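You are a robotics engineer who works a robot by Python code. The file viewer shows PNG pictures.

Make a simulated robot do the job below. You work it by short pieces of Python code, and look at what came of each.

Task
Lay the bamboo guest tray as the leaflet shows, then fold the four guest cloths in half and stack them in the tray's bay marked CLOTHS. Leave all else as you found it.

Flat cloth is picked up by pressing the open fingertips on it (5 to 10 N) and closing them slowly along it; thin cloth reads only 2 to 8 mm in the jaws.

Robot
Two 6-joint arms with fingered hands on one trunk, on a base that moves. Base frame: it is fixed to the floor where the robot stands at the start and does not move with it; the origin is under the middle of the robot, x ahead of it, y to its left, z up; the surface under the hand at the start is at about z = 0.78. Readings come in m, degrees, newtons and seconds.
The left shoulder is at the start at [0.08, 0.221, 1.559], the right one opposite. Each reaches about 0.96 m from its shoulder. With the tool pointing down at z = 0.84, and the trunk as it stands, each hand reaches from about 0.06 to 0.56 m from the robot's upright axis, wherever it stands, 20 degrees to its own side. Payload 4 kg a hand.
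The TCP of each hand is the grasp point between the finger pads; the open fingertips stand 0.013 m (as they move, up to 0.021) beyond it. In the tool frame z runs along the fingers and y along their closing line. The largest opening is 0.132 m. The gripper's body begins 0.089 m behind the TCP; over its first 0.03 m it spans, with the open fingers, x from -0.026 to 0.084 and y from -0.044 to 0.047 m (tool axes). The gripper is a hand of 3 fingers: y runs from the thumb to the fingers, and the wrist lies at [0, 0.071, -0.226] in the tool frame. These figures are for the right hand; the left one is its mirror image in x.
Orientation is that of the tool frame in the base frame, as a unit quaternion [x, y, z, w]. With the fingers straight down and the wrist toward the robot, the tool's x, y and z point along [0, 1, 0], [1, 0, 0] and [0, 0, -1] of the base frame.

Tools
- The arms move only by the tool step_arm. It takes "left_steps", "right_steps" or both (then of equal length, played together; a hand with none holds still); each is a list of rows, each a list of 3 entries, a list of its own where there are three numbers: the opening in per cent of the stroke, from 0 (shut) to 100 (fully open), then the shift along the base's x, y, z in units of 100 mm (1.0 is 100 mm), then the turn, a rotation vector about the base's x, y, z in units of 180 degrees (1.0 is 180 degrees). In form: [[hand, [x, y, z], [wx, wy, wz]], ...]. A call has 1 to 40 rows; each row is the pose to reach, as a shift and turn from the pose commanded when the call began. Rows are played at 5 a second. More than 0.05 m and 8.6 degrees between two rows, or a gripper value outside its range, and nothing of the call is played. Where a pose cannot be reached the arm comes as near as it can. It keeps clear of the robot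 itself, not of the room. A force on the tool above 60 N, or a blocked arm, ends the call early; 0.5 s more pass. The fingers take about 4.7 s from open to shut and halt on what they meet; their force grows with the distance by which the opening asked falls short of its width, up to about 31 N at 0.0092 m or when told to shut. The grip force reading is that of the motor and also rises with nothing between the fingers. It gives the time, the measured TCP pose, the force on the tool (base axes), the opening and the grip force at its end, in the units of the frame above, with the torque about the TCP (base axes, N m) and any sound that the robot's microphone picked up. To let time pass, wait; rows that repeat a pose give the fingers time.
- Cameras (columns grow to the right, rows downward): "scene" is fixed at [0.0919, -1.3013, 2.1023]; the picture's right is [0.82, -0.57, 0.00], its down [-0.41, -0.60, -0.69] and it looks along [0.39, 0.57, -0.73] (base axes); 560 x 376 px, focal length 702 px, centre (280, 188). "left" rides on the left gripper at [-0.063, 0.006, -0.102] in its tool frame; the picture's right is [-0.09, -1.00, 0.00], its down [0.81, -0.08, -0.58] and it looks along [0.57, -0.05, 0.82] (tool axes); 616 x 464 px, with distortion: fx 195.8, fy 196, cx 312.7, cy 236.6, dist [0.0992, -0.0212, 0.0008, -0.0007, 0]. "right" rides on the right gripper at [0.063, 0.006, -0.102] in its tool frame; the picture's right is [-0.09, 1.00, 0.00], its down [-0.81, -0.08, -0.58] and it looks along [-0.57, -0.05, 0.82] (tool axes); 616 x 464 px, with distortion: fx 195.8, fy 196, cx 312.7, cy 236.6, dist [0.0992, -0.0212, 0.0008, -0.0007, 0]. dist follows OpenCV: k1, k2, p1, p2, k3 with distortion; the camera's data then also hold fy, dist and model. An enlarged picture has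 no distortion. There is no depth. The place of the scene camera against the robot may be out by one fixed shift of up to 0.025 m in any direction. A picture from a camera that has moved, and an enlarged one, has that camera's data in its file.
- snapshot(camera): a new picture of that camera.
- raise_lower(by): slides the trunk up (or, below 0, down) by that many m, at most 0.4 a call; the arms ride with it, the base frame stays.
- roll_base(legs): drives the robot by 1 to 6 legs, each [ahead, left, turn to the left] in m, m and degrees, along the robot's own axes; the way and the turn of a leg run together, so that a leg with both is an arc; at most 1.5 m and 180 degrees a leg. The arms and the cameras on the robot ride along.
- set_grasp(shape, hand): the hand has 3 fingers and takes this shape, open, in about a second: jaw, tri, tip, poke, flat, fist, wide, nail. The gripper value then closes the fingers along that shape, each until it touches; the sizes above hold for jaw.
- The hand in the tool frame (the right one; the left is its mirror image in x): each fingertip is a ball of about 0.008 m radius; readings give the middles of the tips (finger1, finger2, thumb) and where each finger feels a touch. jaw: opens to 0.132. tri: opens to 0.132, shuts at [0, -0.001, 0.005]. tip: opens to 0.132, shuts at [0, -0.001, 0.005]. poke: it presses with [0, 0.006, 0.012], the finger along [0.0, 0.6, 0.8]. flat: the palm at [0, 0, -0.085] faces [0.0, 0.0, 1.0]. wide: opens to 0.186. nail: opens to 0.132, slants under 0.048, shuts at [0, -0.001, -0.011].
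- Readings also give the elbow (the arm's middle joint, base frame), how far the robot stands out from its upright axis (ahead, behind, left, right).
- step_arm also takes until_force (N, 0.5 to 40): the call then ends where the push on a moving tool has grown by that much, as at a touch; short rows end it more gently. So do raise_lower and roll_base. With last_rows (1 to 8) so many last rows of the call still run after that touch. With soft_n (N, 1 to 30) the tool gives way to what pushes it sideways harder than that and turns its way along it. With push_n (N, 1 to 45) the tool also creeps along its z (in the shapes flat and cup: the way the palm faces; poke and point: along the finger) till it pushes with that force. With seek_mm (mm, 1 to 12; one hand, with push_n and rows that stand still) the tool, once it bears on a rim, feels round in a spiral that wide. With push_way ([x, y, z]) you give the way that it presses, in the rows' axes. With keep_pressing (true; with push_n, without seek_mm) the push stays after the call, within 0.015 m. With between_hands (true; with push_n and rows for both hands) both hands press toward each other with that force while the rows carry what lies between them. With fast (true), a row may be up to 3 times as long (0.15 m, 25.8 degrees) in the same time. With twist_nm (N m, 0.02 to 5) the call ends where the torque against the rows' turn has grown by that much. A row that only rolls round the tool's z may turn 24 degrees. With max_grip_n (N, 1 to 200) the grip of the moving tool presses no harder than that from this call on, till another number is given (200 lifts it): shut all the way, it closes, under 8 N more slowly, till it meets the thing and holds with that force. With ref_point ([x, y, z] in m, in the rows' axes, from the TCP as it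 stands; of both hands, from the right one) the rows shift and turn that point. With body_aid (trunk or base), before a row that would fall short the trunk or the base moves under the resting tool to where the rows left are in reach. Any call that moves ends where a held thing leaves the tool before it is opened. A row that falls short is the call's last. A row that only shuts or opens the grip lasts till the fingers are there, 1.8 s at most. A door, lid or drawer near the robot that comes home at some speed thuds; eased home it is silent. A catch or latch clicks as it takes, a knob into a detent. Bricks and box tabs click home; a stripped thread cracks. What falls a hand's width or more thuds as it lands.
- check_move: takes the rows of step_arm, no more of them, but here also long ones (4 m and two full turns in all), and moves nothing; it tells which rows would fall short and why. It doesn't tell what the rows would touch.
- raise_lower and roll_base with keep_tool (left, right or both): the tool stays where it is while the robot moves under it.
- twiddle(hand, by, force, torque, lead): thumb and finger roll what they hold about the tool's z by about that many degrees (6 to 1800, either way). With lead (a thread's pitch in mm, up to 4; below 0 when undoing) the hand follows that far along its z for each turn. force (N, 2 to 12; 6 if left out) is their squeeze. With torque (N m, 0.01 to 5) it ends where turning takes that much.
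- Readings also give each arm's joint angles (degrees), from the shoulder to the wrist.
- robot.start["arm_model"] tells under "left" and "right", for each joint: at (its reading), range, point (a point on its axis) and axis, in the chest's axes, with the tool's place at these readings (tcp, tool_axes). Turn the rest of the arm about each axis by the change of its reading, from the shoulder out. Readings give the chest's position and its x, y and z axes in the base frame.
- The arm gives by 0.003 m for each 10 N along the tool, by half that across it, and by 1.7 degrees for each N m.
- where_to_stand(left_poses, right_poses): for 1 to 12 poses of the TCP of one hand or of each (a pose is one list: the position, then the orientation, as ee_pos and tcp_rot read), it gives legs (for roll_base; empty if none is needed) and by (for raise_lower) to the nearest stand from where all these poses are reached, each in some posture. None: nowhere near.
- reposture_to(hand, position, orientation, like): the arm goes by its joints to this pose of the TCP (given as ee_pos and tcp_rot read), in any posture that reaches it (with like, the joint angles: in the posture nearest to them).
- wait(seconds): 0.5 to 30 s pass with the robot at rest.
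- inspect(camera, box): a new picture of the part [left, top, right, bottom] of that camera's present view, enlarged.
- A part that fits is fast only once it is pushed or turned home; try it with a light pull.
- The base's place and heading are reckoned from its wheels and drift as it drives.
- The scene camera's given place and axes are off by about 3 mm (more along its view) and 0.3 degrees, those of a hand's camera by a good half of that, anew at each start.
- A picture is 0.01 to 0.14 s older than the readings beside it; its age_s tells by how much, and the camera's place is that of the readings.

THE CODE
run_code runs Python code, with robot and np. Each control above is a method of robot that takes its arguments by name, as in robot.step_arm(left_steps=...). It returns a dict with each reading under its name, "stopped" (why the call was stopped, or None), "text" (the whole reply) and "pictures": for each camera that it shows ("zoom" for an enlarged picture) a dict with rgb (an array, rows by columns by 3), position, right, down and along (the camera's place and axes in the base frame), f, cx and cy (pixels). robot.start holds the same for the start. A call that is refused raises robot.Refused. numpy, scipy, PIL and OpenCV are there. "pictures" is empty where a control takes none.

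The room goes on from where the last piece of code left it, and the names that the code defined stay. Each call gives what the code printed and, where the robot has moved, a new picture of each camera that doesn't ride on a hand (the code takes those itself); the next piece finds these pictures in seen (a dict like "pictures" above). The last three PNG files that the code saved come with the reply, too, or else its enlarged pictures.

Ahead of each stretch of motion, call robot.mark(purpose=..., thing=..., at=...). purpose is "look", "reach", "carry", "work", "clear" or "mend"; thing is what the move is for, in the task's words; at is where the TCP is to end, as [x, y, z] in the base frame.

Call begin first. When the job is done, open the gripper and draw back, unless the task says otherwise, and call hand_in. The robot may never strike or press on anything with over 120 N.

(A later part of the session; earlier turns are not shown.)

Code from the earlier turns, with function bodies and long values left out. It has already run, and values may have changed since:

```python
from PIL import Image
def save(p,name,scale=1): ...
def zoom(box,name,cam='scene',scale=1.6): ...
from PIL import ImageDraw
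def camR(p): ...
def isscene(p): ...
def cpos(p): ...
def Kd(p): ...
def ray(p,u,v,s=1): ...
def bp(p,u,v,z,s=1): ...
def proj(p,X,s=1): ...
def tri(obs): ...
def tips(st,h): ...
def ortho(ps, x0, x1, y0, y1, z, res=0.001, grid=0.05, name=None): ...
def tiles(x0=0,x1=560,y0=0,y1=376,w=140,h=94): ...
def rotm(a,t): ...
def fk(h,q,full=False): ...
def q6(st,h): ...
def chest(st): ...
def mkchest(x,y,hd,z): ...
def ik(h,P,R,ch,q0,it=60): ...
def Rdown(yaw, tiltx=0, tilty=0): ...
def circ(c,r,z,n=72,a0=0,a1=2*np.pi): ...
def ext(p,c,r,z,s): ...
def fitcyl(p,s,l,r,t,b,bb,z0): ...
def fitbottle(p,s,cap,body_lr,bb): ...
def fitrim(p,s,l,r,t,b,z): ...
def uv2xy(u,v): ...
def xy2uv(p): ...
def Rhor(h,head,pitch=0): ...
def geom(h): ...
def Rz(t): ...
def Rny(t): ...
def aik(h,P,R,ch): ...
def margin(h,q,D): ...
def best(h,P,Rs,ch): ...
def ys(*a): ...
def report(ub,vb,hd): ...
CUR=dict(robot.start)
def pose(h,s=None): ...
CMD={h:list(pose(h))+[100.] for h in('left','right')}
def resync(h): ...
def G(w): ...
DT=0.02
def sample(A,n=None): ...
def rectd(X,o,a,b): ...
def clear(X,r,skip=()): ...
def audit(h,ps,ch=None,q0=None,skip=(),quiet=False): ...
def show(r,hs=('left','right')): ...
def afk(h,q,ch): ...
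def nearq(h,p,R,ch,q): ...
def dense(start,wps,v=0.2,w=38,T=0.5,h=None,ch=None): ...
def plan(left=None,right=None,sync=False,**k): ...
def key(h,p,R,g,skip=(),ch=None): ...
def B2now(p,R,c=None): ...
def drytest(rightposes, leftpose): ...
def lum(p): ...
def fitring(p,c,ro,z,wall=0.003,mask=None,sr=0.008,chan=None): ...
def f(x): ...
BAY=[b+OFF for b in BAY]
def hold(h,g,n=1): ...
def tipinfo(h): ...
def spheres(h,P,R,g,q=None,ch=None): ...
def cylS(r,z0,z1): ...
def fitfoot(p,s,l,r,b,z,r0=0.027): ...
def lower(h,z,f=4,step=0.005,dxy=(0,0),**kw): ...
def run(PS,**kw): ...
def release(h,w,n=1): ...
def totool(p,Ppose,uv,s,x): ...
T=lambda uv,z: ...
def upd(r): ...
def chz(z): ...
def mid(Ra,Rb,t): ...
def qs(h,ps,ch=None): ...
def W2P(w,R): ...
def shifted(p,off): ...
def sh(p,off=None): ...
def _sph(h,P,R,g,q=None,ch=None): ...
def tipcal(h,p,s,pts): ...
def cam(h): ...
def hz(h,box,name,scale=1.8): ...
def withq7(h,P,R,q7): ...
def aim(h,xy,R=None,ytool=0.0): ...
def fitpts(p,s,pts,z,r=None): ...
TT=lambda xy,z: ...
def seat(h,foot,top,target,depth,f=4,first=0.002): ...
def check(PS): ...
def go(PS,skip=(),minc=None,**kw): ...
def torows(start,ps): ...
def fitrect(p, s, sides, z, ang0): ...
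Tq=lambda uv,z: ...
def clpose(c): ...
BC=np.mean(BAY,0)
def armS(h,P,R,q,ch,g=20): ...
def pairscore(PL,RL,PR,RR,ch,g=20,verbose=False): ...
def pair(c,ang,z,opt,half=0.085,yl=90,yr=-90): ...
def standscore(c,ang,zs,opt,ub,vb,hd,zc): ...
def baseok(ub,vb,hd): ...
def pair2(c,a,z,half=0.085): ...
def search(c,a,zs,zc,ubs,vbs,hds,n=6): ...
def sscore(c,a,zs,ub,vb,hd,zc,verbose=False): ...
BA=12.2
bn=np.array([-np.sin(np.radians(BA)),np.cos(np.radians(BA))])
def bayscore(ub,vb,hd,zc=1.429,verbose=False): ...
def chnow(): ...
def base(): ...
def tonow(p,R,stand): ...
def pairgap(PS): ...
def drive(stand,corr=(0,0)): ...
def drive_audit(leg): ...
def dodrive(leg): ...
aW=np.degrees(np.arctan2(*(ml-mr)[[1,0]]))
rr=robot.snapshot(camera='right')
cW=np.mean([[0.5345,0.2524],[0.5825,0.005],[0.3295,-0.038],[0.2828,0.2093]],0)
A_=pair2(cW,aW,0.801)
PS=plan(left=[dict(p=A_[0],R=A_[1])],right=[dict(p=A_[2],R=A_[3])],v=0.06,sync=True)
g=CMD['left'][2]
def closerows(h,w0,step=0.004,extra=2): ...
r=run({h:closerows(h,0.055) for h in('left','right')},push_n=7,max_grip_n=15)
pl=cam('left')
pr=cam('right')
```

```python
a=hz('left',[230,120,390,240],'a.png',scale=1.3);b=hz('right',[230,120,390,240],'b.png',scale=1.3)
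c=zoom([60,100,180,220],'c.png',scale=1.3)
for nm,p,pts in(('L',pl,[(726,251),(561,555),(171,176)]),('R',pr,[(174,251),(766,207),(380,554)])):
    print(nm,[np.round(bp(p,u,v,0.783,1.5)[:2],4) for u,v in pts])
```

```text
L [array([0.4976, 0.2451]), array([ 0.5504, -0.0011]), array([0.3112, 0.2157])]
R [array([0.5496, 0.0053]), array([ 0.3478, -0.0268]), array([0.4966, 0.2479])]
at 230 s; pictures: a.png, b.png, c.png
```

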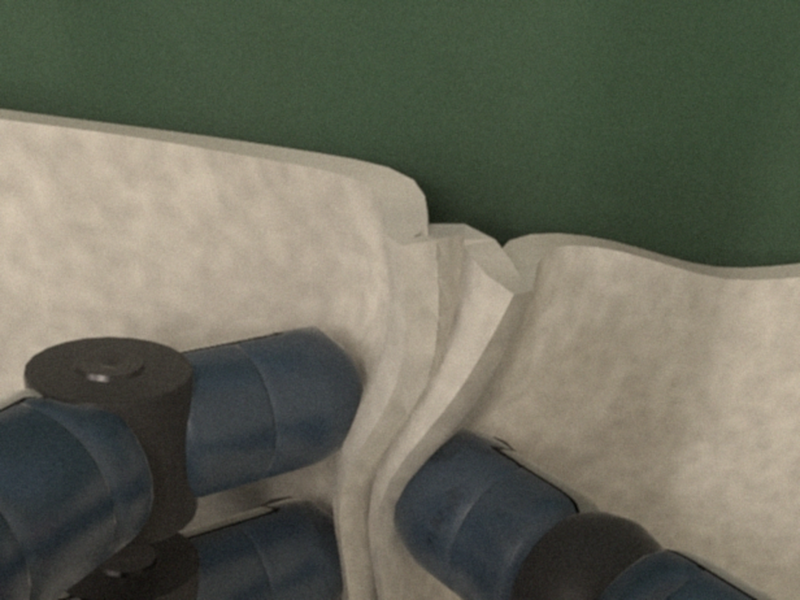

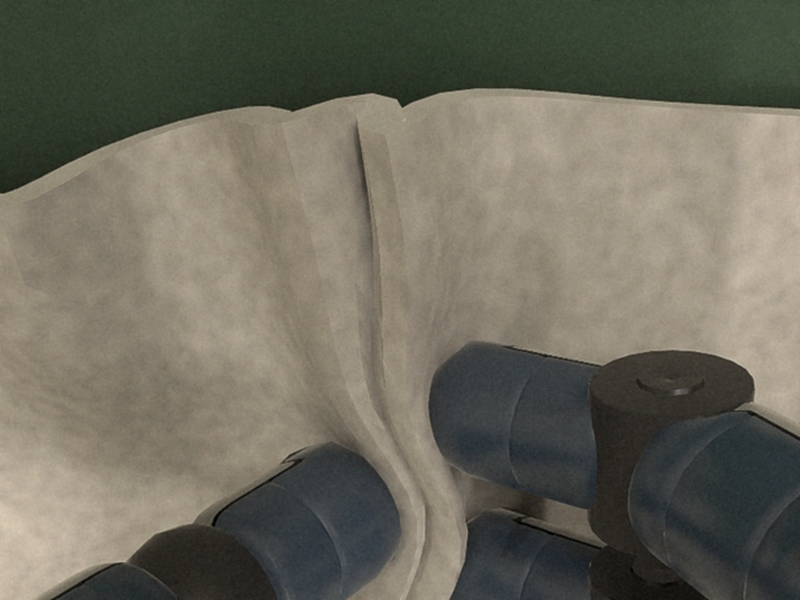

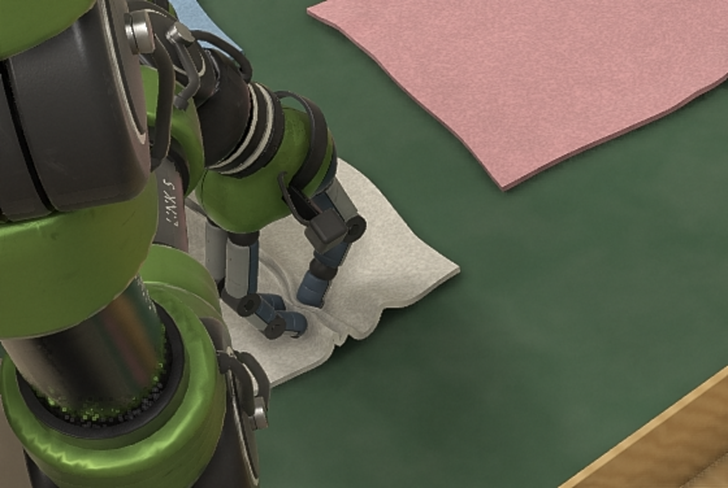

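```python
zz=0.96
pL=np.r_[CMD['left'][0][:2],zz];pR=np.r_[CMD['right'][0][:2],zz]
robot.mark(purpose='work',thing='white guest cloth',at=[float(x) for x in pR])
PS=plan(left=[dict(p=np.r_[pL[:2],0.815],v=0.04),dict(p=pL)],right=[dict(p=np.r_[pR[:2],0.815],v=0.04),dict(p=pR)],v=0.09,sync=True)
print(pairgap(PS))
r=go(PS,skip=('table',),minc=0)
pl=cam('left');pr=cam('right');save(pl,'l.png',1.5);save(pr,'r.png',1.5);c=zoom([20,60,180,220],'c.png',scale=1.0)
```

```text
[31. 30. 30. 29. 28. 27. 26. 25. 24. 22. 20. 18. 16. 16.]
left 14 rows; margin 16 at 13 [ 32. -13. 131.  20. -83. 152.] jump 3 end [ 32. -13. 131.  20. -83. 152.] | near: {}
right 14 rows; margin 24 at 13 [ -61.   18.   95.  -34.  -91. -127.] jump 3 end [ -61.   18.   95.  -34.  -91. -127.] | near: {}
check: every row is in reach
t 233.6 stopped: None
  left [0.4147 0.1912 0.9572] err [ 2.   0.6 -2.8] aerr 0.2 F [0.6, -1.7, -0.5] gap 0.0112 grip 15.5
  right [0.4449 0.0241 0.9568] err [ 1.4 -0.1 -3.2] aerr 0.2 F [-0.4, 1.2, -0.7] gap 0.0104 grip 15.3
   left joints allow a turn about the tool's z of: [50.0, -10.0] / right joints allow a turn about the tool's z of: [40.0, -40.0]
at 234 s; pictures: scene, l.png, r.png, c.png
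```

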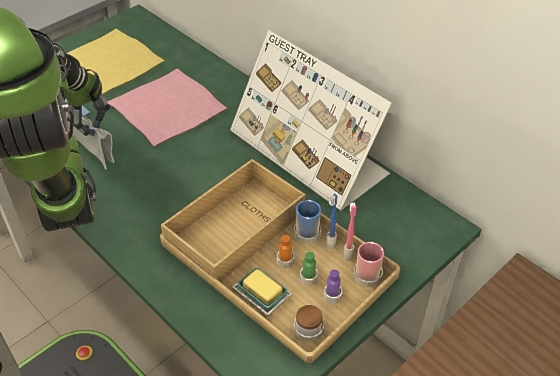

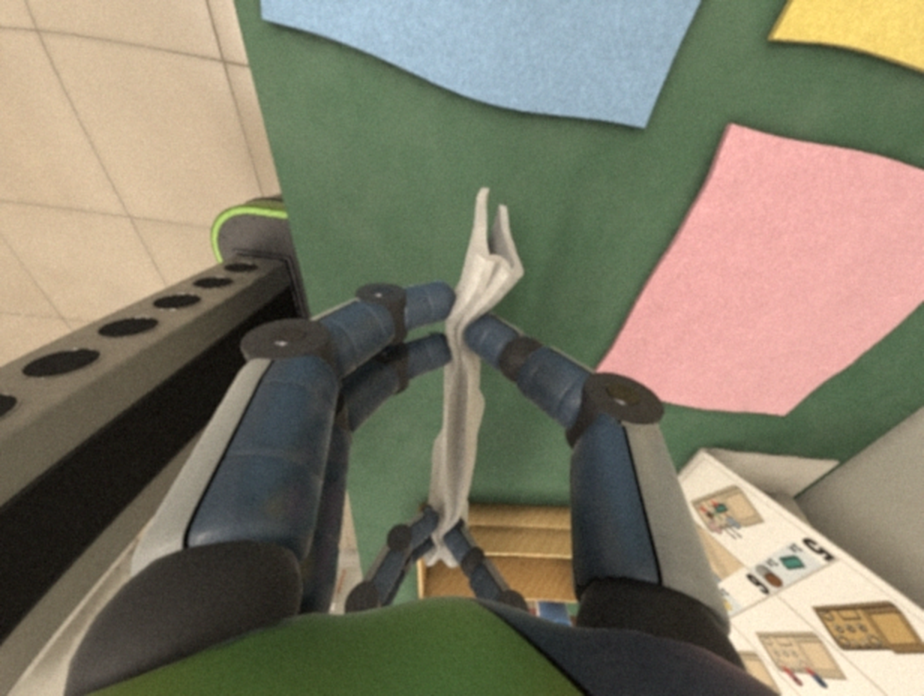

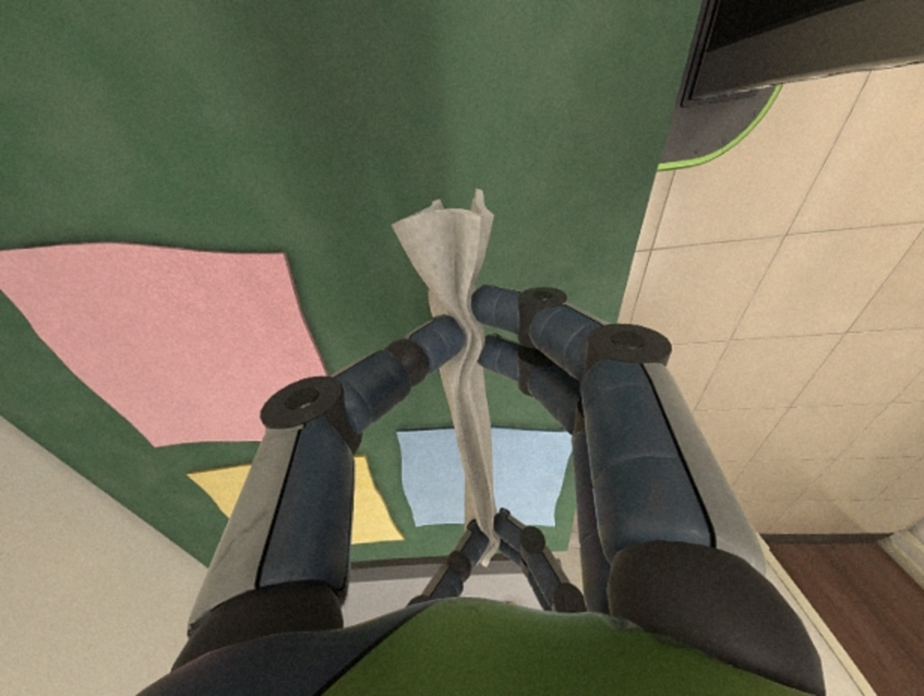

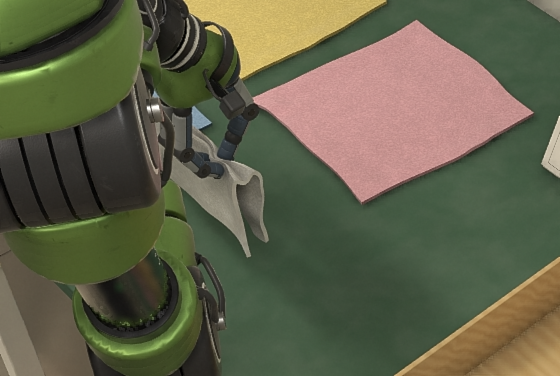

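```python
cs_=sh(c,(-0.002,0.0075))
for a_,b_ in(((479,189),(248,257)),((437,199),(267,241))):
    try: print(tri([(pr,a_[0],a_[1],1.5),(cs_,b_[0],b_[1],1.0)]))
    except Exception as e: print(e)
print(base(),xy2uv(base()),CUR['chest position'])
res=[]
for ub in (0.05,0.075,0.1,0.125,0.15,0.175):
    for vb in np.arange(-0.25,0.06,0.05):
        for hd in (-15,-25,-35,-45,-55):
            if baseok(ub,vb,hd): res.append((round(bayscore(ub,vb,hd),1),ub,round(vb,2),hd))
res.sort(reverse=True);print(res[:25])
```

```text
(array([ 0.4412, -0.0156,  0.8477]), [0.00023692720892994057, 0.00023692720893001202])
(array([ 0.4671, -0.0086,  0.8516]), [0.00020184770938309592, 0.000201847709383027])
[ 0.1005 -0.2418  9.7   ] [ 0.0583 -0.2553] [0.1036, -0.238, 1.429]
[(np.float64(24.6), 0.1, np.float64(-0.0), -45), (np.float64(23.4), 0.125, np.float64(-0.0), -45), (np.float64(19.7), 0.15, np.float64(-0.0), -35), (np.float64(19.7), 0.125, np.float64(-0.05), -45), (np.float64(18.9), 0.1, np.float64(-0.05), -45), (np.float64(18.5), 0.075, np.float64(-0.05), -35), (np.float64(17.7), 0.1, np.float64(-0.05), -35), (np.float64(16.8), 0.125, np.float64(-0.0), -35), (np.float64(16.6), 0.125, np.float64(-0.05), -35), (np.float64(16.2), 0.075, np.float64(-0.0), -45), (np.float64(15.8), 0.125, np.float64(0.05), -45), (np.float64(15.6), 0.15, np.float64(-0.05), -35), (np.float64(14.7), 0.075, np.float64(-0.05), -45), (np.float64(14.2), 0.1, np.float64(-0.1), -35), (np.float64(14.0), 0.125, np.float64(-0.05), -25), (np.float64(14.0), 0.05, np.float64(-0.05), -35), (np.float64(13.3), 0.15, np.float64(-0.05), -25), (np.float64(12.8), 0.125, np.float64(-0.1), -35), (np.float64(12.7), 0.175, np.float64(-0.05), -25), (np.float64(12.5), 0.075, np.float64(-0.1), -25), (np.float64(12.0), 0.125, np.float64(-0.1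), -45), (np.float64(12.0), 0.1, np.float64(-0.05), -55), (np.float64(11.6), 0.15, np.float64(-0.1), -35), (np.float64(11.3), 0.175, np.float64(-0.05), -15), (np.float64(11.1), 0.1, np.float64(-0.1), -25)]
at 234 s; pictures: none, as the robot has not moved
```

```python
BS=(0.1,-0.04,-38);print(bayscore(*BS,verbose=True),baseok(*BS))
leg=drive(BS);m=drive_audit(leg);print(m)
b=base()
def after(p,stand):
    b=base();return np.r_[uv2xy(*stand[:2]),0]+Rz(np.radians(stand[2]-b[2]))@(np.array(p)-np.r_[b[:2],0])
print(after(CMD['left'][0],BS),after(CMD['right'][0],BS))
assert m>0.03
robot.mark(purpose='carry',thing='white guest cloth',at=[float(x) for x in after(CMD['right'][0],BS)])
r=dodrive(leg);show(r)
pl=cam('left');pr=cam('right');save(pl,'l.png',1.5);save(pr,'r.png',1.5)
```

```text
[ 10.   4. 106.  25. -78. 142.] [ -50.   15.   90.  -39.  -96. -108.] joint margin 19 arm gap 27
[  2.  14.  90.  26. -74. 138.] [ -42.   18.   86.  -40.  -94. -105.] joint margin 21 arm gap 23
[ -4.  28.  59.  27. -55. 135.] [ -32.   21.   68.  -39.  -78. -104.] joint margin 29 arm gap 35
[ -4.  27.  75.  24. -69. 142.] [ -32.   22.   83.  -38.  -90. -113.] joint margin 25 arm gap 34
19.358624319456112 True
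drive [ -0.05   0.22 -47.7 ] {}
0.1669253890198179
[0.6352 0.0375 0.96  ] [ 0.5329 -0.0973  0.96  ]
base [  0.1046  -0.0207 -37.5   ] [ 0.0996 -0.038 ] stopped None t 236.9
t 236.9 stopped: None
  left [0.6339 0.0399 0.9573] err [0. 0. 0.] aerr 0.0 F [-1.5, -1.8, -0.1] gap 0.0104 grip 15.3
  right [ 0.532  -0.0953  0.9567] err [0. 0. 0.] aerr 0.0 F [0.8, 0.8, -0.2] gap 0.0092 grip 15.3
at 238 s; pictures: scene, l.png, r.png
```

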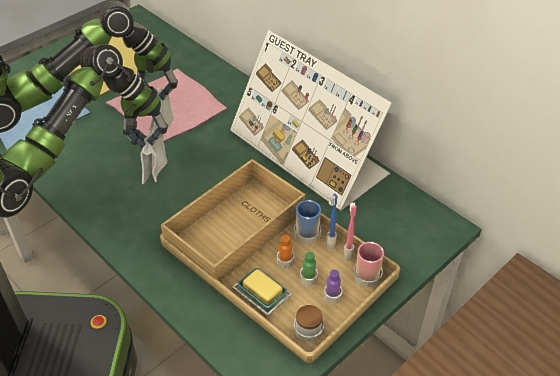

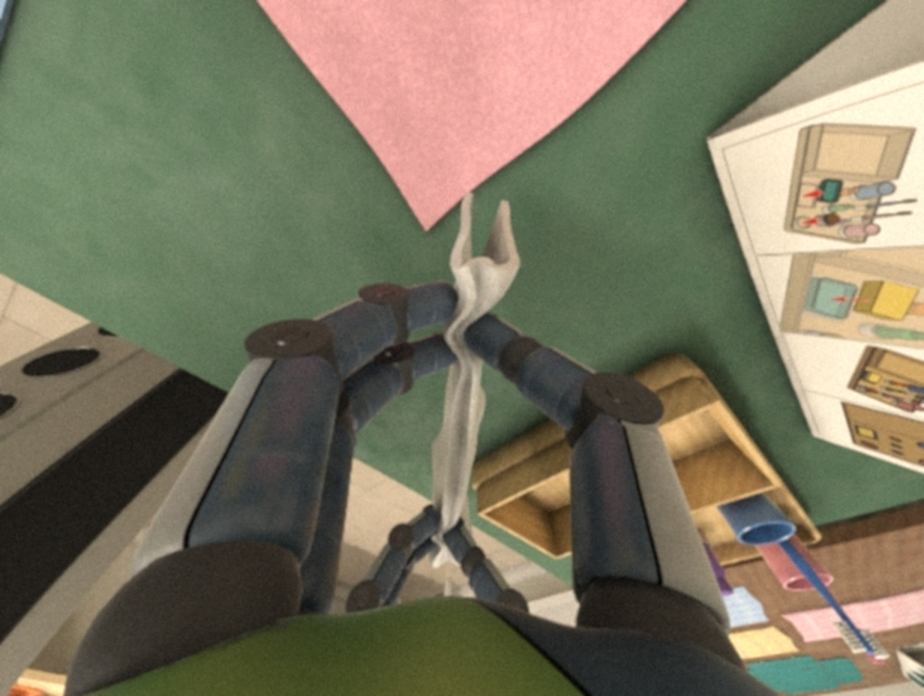

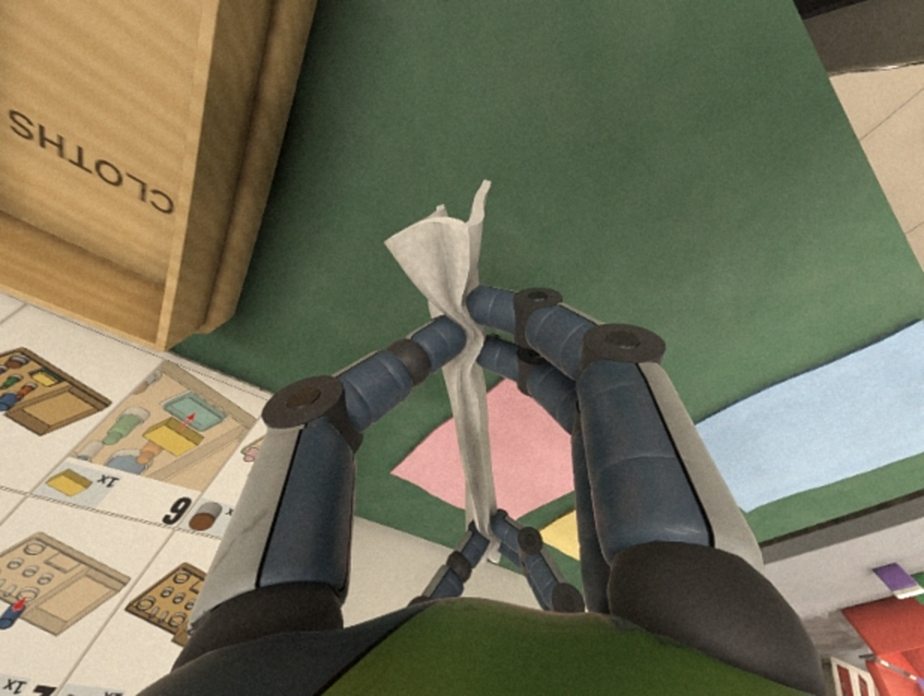

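```python
def overlay(p,polys,name,scale=1.5):
    im=Image.fromarray(np.asarray(p['rgb']).astype(np.uint8));im=im.resize((int(im.width*scale),int(im.height*scale)),Image.BICUBIC);d=ImageDraw.Draw(im)
    for P in polys:
        P=np.array(P);Q=np.vstack([np.linspace(a,b,20) for a,b in zip(P,np.roll(P,-1,0))])
        Xc=(Q-cpos(p))@camR(p).T;ok=(Xc[:,2]>0)&((Xc[:,0]**2+Xc[:,1]**2)/Xc[:,2]**2<4)
        uv=np.array([np.ravel(proj(p,q))[:2] for q in Q]);uv=(uv+0.5)*scale-0.5
        for (u,v),o in zip(uv,ok):
            if o:d.ellipse([u-1,v-1,u+1,v+1],fill=(255,0,0))
    im.save(name)
B3=[np.r_[b,0.852] for b in BAY]
a=hz('left',[300,215,580,425],'a.png',scale=1.5);overlay(a,[B3],'a.png',1.5)
b_=hz('right',[0,0,320,250],'b.png',scale=1.5);overlay(b_,[B3],'b.png',1.5)
```

```text
at 238 s; pictures: a.png, b.png
```

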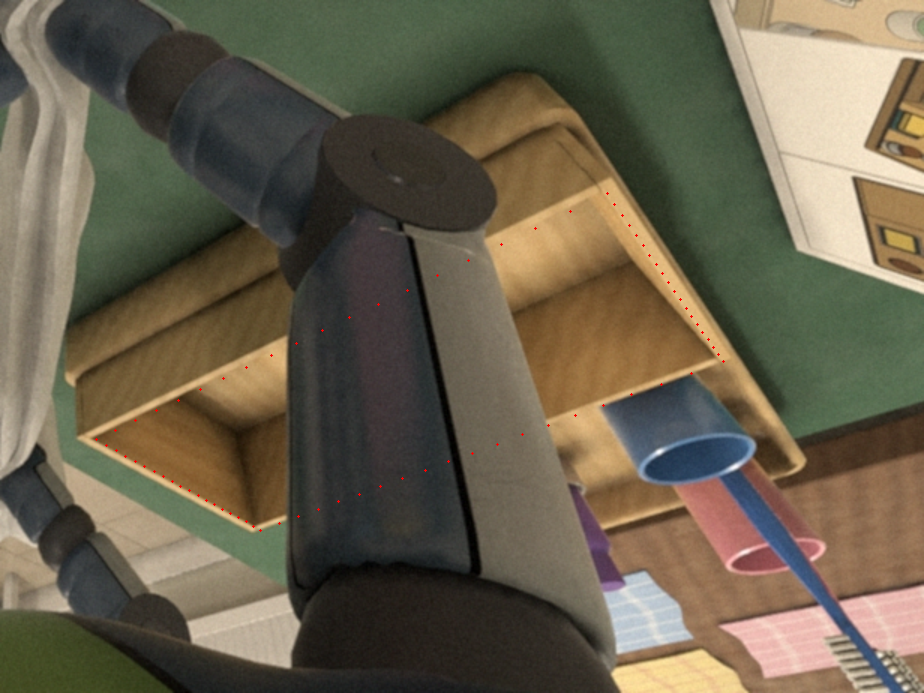

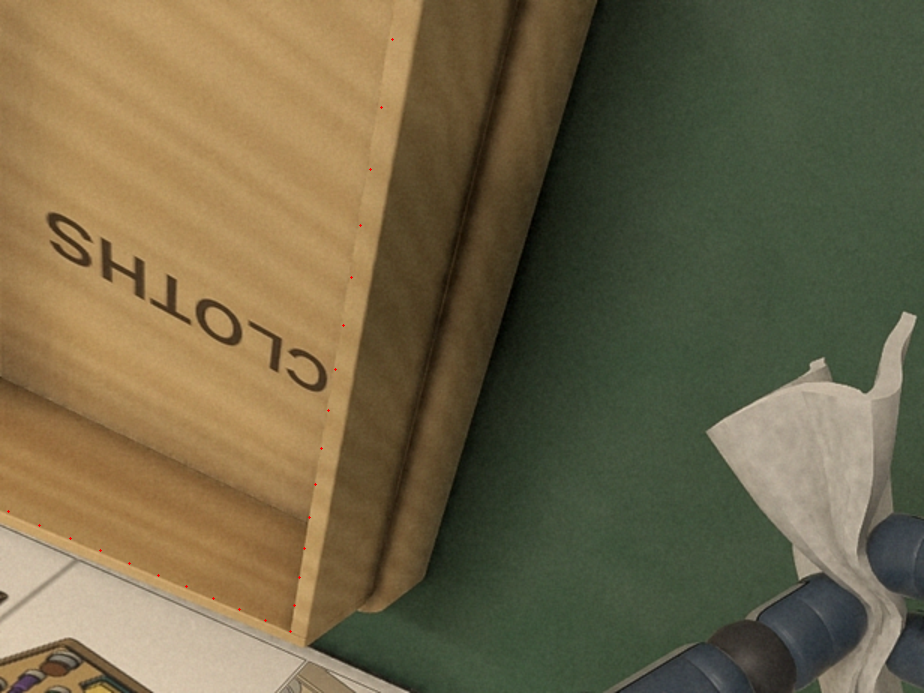

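```python
for nm in ('hand_spheres','handS','HS'):
    if nm in globals(): print(nm)
for w in (0.010,0.03,0.045):
    print('w',w)
    for s in (-0.015,-0.025,-0.035,-0.045):
        row=[]
        for z in (0.81,0.82,0.83,0.84,0.85):
            A_=pair2(BC+bn*s,BA,z);m=9;k_=None
            for h,P,R in(('left',A_[0],A_[1]),('right',A_[2],A_[3])):
                q=aik(h,P,R,chnow())[0][0]
                for k,v in clear(*spheres(h,P,R,G(w),q,chnow()),('table',)).items():
                    if v<m:m=v;k_=k
            row.append('%4d %s'%(m*1000,k_[:3]))
        print(s,row)
```

```text
w 0.01
-0.015 ['   7 bay', '  11 bay', '  17 bay', '  24 bay', '  29 bay']
-0.025 ['  -2 bay', '   3 bay', '  10 bay', '  16 bay', '  21 bay']
-0.035 [' -10 bay', '  -2 bay', '   2 bay', '   7 bay', '  13 bay']
-0.045 [' -12 bay', ' -11 bay', '  -4 bay', '   0 bay', '   7 bay']
w 0.03
-0.015 ['   3 bay', '   7 bay', '  14 bay', '  19 bay', '  23 bay']
-0.025 ['  -6 bay', '   0 bay', '   5 bay', '  10 bay', '  15 bay']
-0.035 [' -11 bay', '  -8 bay', '  -1 bay', '   1 bay', '   8 bay']
-0.045 [' -11 bay', ' -11 bay', ' -11 bay', '  -4 bay', '   3 bay']
w 0.045
-0.015 ['   0 bay', '   5 bay', '  10 bay', '  14 bay', '  19 bay']
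-0.025 ['  -8 bay', '  -2 bay', '   2 bay', '   5 bay', '  11 bay']
-0.035 [' -13 bay', ' -11 bay', '  -7 bay', '  -2 bay', '   6 bay']
-0.045 [' -11 bay', ' -11 bay', ' -11 bay', '  -4 bay', '  -3 bay']
at 238 s; pictures: none, as the robot has not moved
```

```python
def pairnow():
    pL,pR=CMD['left'][0],CMD['right'][0];d=pL-pR
    return (pL+pR)[:2]/2,np.degrees(np.arctan2(d[1],d[0])),(pL[2]+pR[2])/2
def pairplan(wps,T=0.5,v=0.15,w=30):
    # wps: dict(c,a,z,g,v,t); the pair moves rigidly
    c0,a0,z0=pairnow();g0=CMD['left'][2];S=[np.r_[c0,a0,z0,g0]]
    for wp in wps:
        s0=S[-1];s1=np.r_[wp.get('c',s0[:2]),wp.get('a',s0[2]),wp.get('z',s0[3]),wp.get('g',s0[4])]
        t=max(np.linalg.norm((s1-s0)[[0,1,3]])/wp.get('v',v),abs(s1[2]-s0[2])/wp.get('w',w),wp.get('t',0),DT);n=int(np.ceil(t/DT))
        S+=[s0+(s1-s0)*(i+1)/n for i in range(n)]
    A=np.array(S);k=max(1,int(T/DT));A=np.vstack([np.repeat(A[:1],k-1,0),A,np.repeat(A[-1:],k-1,0)])
    A=np.array([np.convolve(A[:,i],np.ones(k)/k,'valid') for i in range(5)]).T
    n=max(1,int(np.ceil((len(A)-1)*DT/0.2)));s=np.linspace(0,len(A)-1,n+1)[1:]
    B=np.array([np.interp(s,np.arange(len(A)),A[:,i]) for i in range(5)]).T
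    PS={'left':[],'right':[]}
    for b in B:
        Rr=Rz(np.radians(b[2]-a0))
        for h in PS: PS[h].append((np.r_[b[:2],b[3]]+Rr@(CMD[h][0]-np.r_[c0,z0]),Rr@CMD[h][1],float(np.clip(b[4],0,100))))
    return PS
print(pairnow(),np.linalg.norm(CMD['left'][0]-CMD['right'][0]),CMD['left'][2])
bd=np.array([np.cos(np.radians(BA)),np.sin(np.radians(BA))])
BCn=BC-0.002*bd
PS=pairplan([dict(c=BCn+bn*0.165,a=BA+3,z=0.925),dict(c=BCn+bn*0.10,a=BA,z=0.912,v=0.1),dict(c=BCn+bn*0.04,z=0.895,v=0.07)])
print(pairgap(PS))
for h in PS: audit(h,PS[h])
check(PS);
```

```text
(array([ 0.583 , -0.0277]), np.float64(52.99473159715395), np.float64(0.9570000000000001)) 0.16930153572841564 0.0
[17. 18. 21. 19. 17. 15. 13. 12. 13. 14. 16. 17. 18. 20. 21. 22. 23.]
left 17 rows; margin 17 at 0 [ 31. -12. 130.  20. -83. 152.] jump 4 end [ -0.  18.  85.  26. -71. 139.] | near: {'bay': (35, 13)}
right 17 rows; margin 12 at 7 [ -52.   16.   91.  -41. -103. -103.] jump 4 end [ -39.   18.   85.  -39.  -92. -106.] | near: {'bay': (35, 13)}
check: every row is in reach
at 238 s; pictures: scene
```

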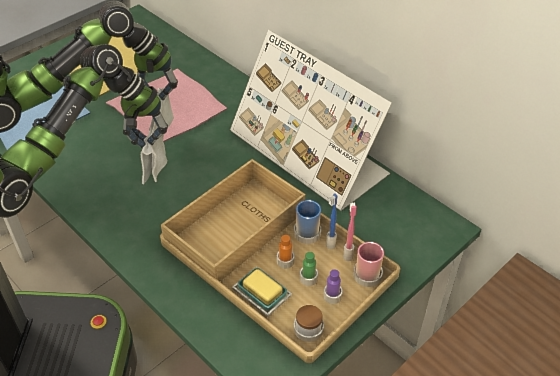

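```python
robot.mark(purpose='carry',thing='white guest cloth',at=[float(x) for x in pair2(BCn-0.022*bn,BA,0.822)[2]])
r=run(PS)
pl=cam('left');pr=cam('right');save(pl,'l.png',1.5);save(pr,'r.png',1.5);c=zoom([140,110,330,290],'c.png',scale=1.2)
```

```text
t 243.0 stopped: None
  left [ 0.7069 -0.2642  0.8956] err [-0.4 -0.5  0.3] aerr 0.2 F [-1.7, -0.5, 0.6] gap 0.0072 grip 14.7
  right [ 0.5411 -0.299   0.8952] err [-0.8  0.4  0.5] aerr 0.2 F [1.6, 0.5, -0.1] gap 0.009 grip 15.5
   left joints allow a turn about the tool's z of: [80.0, -20.0] / right joints allow a turn about the tool's z of: [40.0, -60.0]
at 243 s; pictures: scene, l.png, r.png, c.png
```

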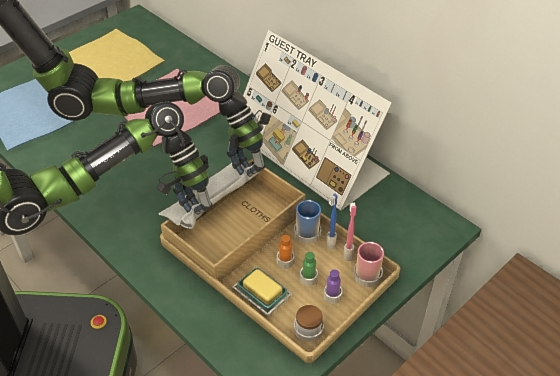

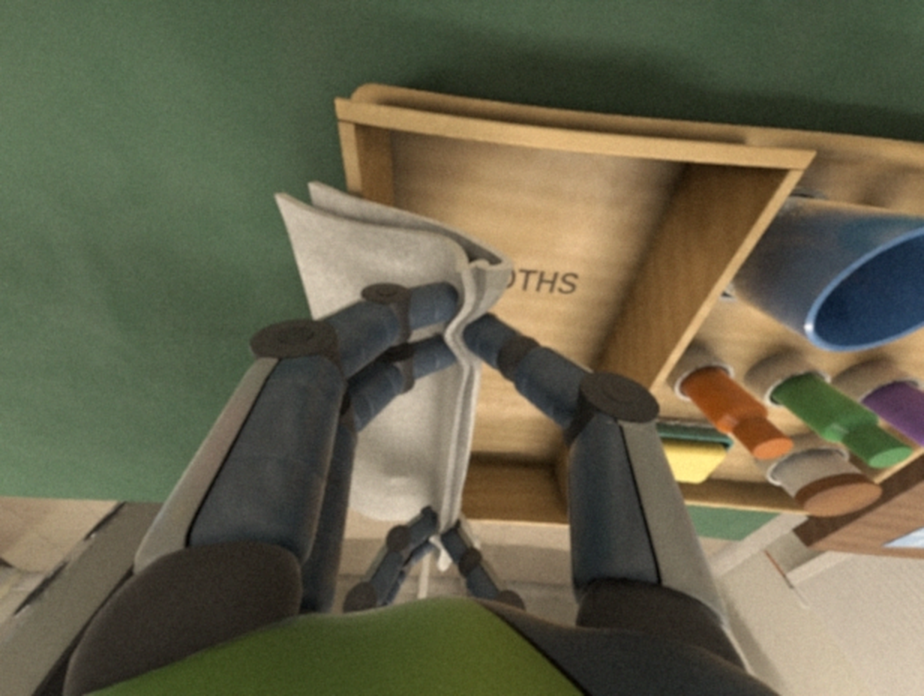

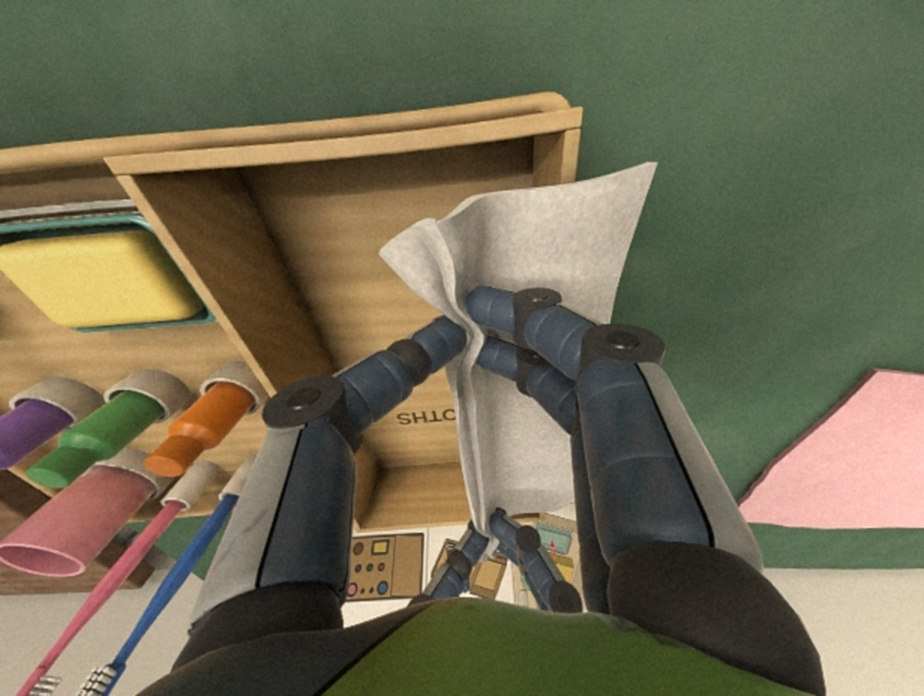

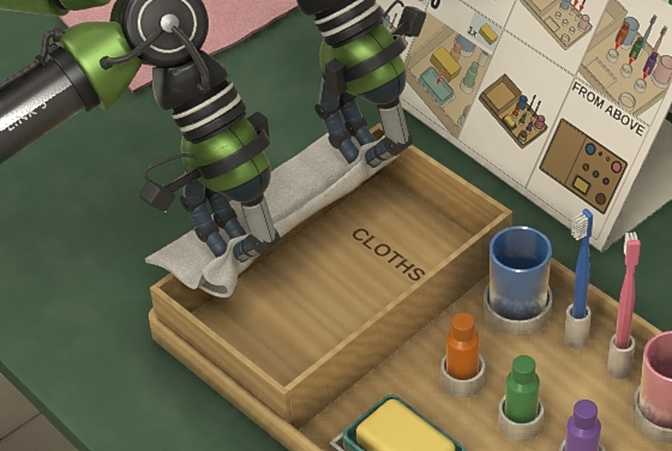

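```python
def sd(P): P=np.array(P)[:2]-BC;return np.round([P@bd,P@bn],4)
for nm,p,pts in(('L',pl,[(354,122),(790,168)]),('R',pr,[(565,130),(131,175)])):
    print(nm,[sd(bp(p,u,v,0.852,1.5)) for u,v in pts])
print([sd(b) for b in BAY])
print('cloth',sd(bp(pl,276,194,0.858,1.5)),sd(bp(pl,309,183,0.853,1.5)),sd(bp(pr,656,162,0.858,1.5)))
print(sd(CMD['left'][0]),sd(CMD['right'][0]))
cs_=sh(c,(-0.001,0.004));print(tri([(pr,656,162,1.5),(cs_,146,259,1.2)]))
```

```text
L [array([0.1459, 0.088 ]), array([ 0.1461, -0.0834])]
R [array([-0.148 ,  0.0844]), array([-0.1465, -0.0862])]
[array([0.1451, 0.0857]), array([ 0.1454, -0.0855]), array([-0.1451, -0.0857]), array([-0.1454,  0.0855])]
cloth [0.1193 0.1201] [0.1242 0.1086] [-0.1343  0.1182]
[0.0827 0.04  ] [-0.0867  0.04  ]
(array([ 0.48  , -0.2345,  0.8578]), [0.0018100933320127413, 0.001810093332012709])
at 243 s; pictures: none, as the robot has not moved
```

```python
BCn=BC+0.003*bd+0.0005*bn
PS=pairplan([dict(c=BCn+bn*0.012,z=0.85,v=0.06),dict(c=BCn-bn*0.004,z=0.828,v=0.05),dict(c=BCn-bn*0.022,z=0.821,v=0.04)],T=0.4)
print(pairgap(PS))
r=go(PS,skip=('table',),minc=0.002)
pl=cam('left');pr=cam('right');save(pl,'l.png',1.5);save(pr,'r.png',1.5);c=zoom([140,110,330,290],'c.png',scale=1.2)
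```

```text
[23. 24. 26. 27. 28. 28. 29. 30. 31. 32. 30. 29.]
left 12 rows; margin 29 at 11 [ -4.  27.  58.  28. -54. 134.] jump 3 end [ -4.  27.  58.  28. -54. 134.] | near: {'bay': (9, 11), 'bluecup': (34, 11)}
right 12 rows; margin 23 at 0 [ -39.   18.   84.  -39.  -92. -106.] jump 2 end [ -32.   21.   67.  -39.  -78. -103.] | near: {'bay': (8, 11)}
check: every row is in reach
t 245.7 stopped: None
  left [ 0.7244 -0.3234  0.8209] err [-0.8 -0.7 -0.4] aerr 0.2 F [-1.5, -0.7, -0.1] gap 0.0072 grip 15.4
  right [ 0.5592 -0.3585  0.8204] err [-0.5 -0.  -0.3] aerr 0.2 F [1.1, 0.4, -0.1] gap 0.009 grip 15.0
   left joints allow a turn about the tool's z of: [60.0, -20.0] / right joints allow a turn about the tool's z of: [280.0, -60.0]
at 246 s; pictures: scene, l.png, r.png, c.png
```

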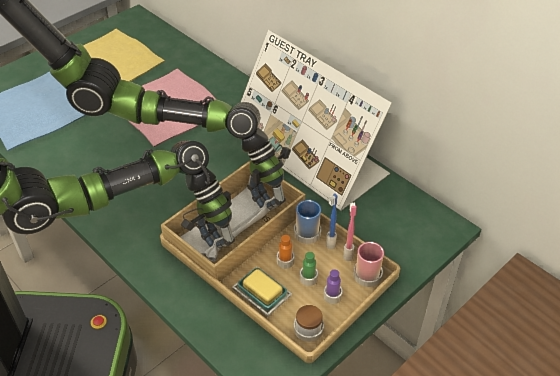

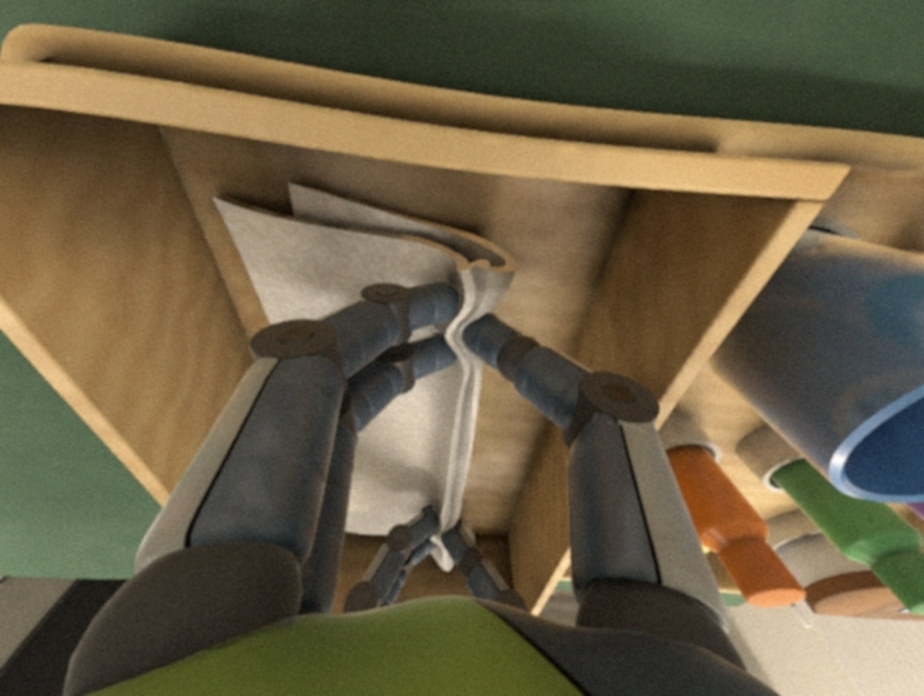

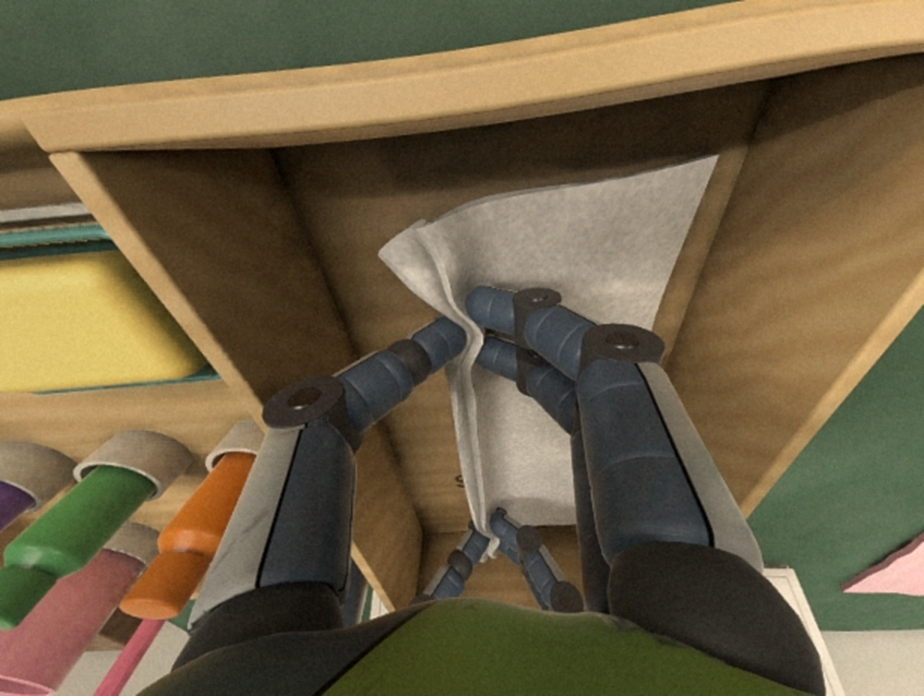

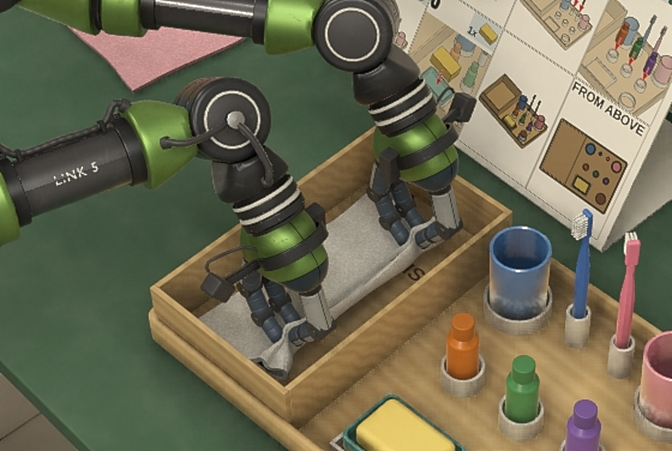

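```python
print('top far',sd(bp(pl,214,198,0.795,1.5)),'bottom far',sd(bp(pl,288,183,0.791,1.5)),'top near',sd(bp(pr,718,155,0.795,1.5)))
a=hz('left',[120,90,380,285],'a.png',scale=1.5);b_=hz('right',[230,70,500,272],'b.png',scale=1.5)
```

```text
top far [0.1219 0.0743] bottom far [0.1297 0.0491] top near [-0.1296  0.0701]
at 246 s; pictures: a.png, b.png
```

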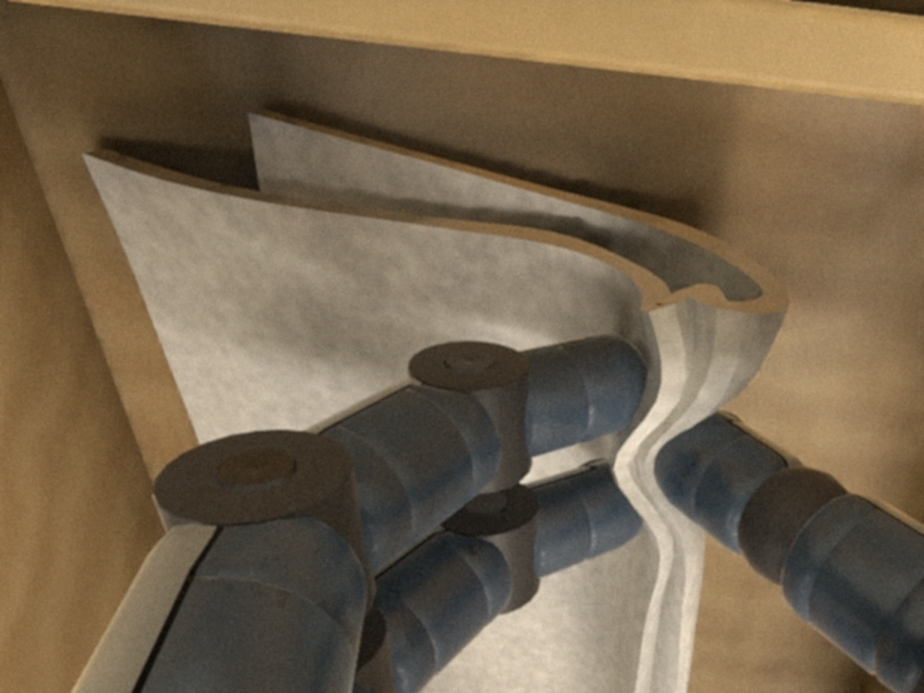

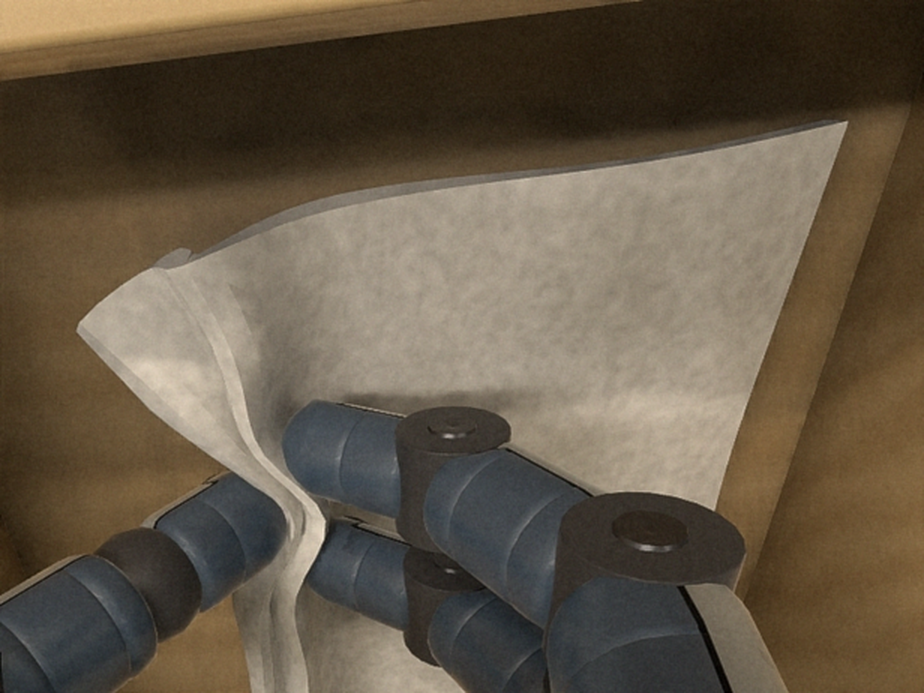

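```python
robot.mark(purpose='clear',thing='white guest cloth',at=[float(x) for x in pair2(BCn-0.02*bn,BA,0.91)[2]])
PS=pairplan([dict(g=G(0.018),c=BCn-bn*0.024,z=0.823,t=0.6),dict(g=G(0.03),c=BCn-bn*0.028,z=0.833,t=0.6),dict(g=G(0.036),c=BCn-bn*0.03,z=0.86,v=0.06),dict(g=G(0.044),c=BCn-bn*0.015,z=0.91,v=0.1)],T=0.3)
print(pairgap(PS))
r=go(PS,skip=('table',),minc=0.001)
pl=cam('left');pr=cam('right');save(pl,'l.png',1.5);save(pr,'r.png',1.5);c=zoom([140,110,330,290],'c.png',scale=1.2)
```

```text
[29. 29. 29. 29. 30. 30. 31. 33. 33. 31. 28. 26. 25.]
left 13 rows; margin 29 at 2 [ -4.  27.  58.  28. -54. 134.] jump 4 end [ -4.  25.  76.  24. -69. 141.] | near: {'bay': (6, 5), 'bluecup': (23, 6)}
right 13 rows; margin 25 at 12 [ -33.   21.   83.  -38.  -90. -111.] jump 3 end [ -33.   21.   83.  -38.  -90. -111.] | near: {'bay': (5, 5)}
check: every row is in reach
t 249.3 stopped: None
  left [ 0.7236 -0.3162  0.9103] err [-0.1 -0.3  0. ] aerr 0.2 F [-0.6, -0.7, -0.4] gap 0.0428 grip 0.0
  right [ 0.5574 -0.3519  0.9098] err [-0.9 -0.2  0.1] aerr 0.2 F [0.8, -0.3, -0.2] gap 0.0436 grip 0.0
   left joints allow a turn about the tool's z of: [120.0, -20.0] / right joints allow a turn about the tool's z of: [40.0, -60.0]
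at 249 s; pictures: scene, l.png, r.png, c.png
```

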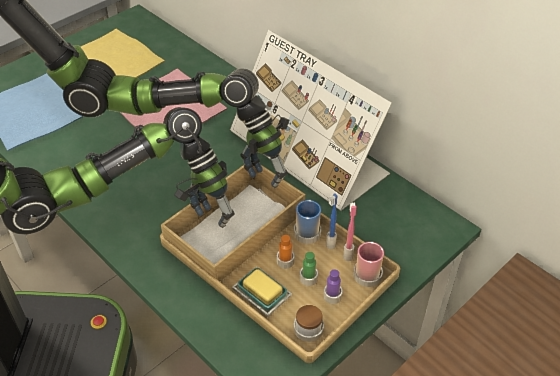

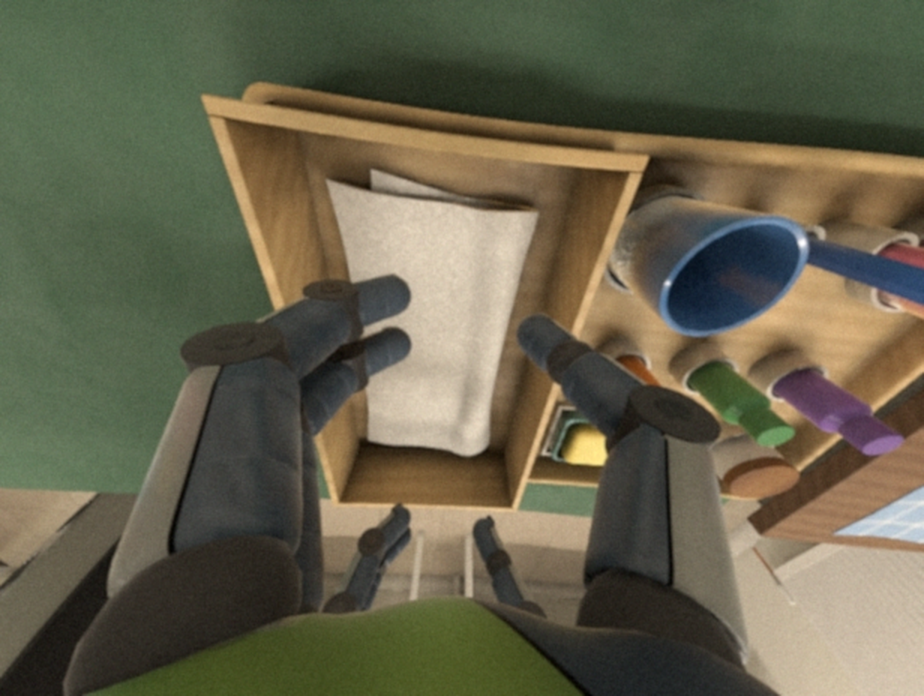

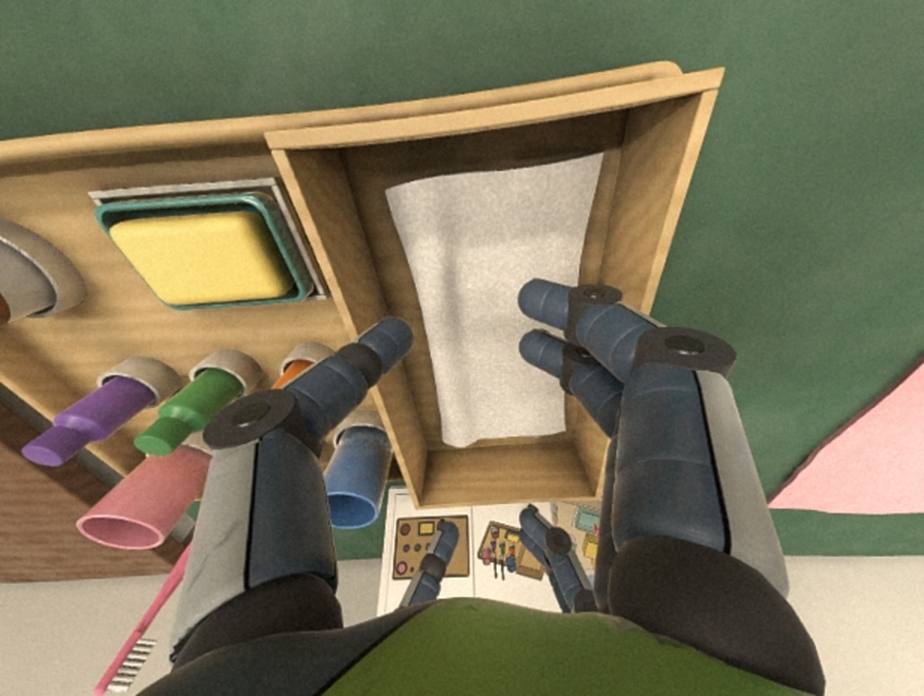

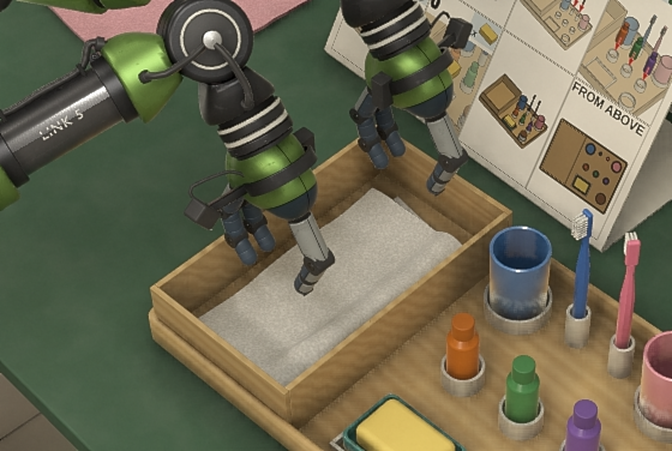

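```python
print('top far',sd(bp(pl,327,180,0.795,1.5)),'bottom far',sd(bp(pl,370,169,0.791,1.5)),'fold far',sd(bp(pl,538,211,0.797,1.5)),'top near',sd(bp(pr,604,153,0.795,1.5)),'fold near',sd(bp(pr,386,188,0.797,1.5)))
a=hz('left',[190,90,390,240],'a.png',scale=1.5);b_=hz('right',[240,70,440,220],'b.png',scale=1.5);d_=hz('left',[220,230,350,330],'c.png',scale=1.2)
```

```text
top far [0.1219 0.0746] bottom far [0.1305 0.0491] fold far [ 0.1196 -0.0591] top near [-0.1293  0.0716] fold near [-0.1253 -0.0609]
at 249 s; pictures: a.png, b.png, c.png
```

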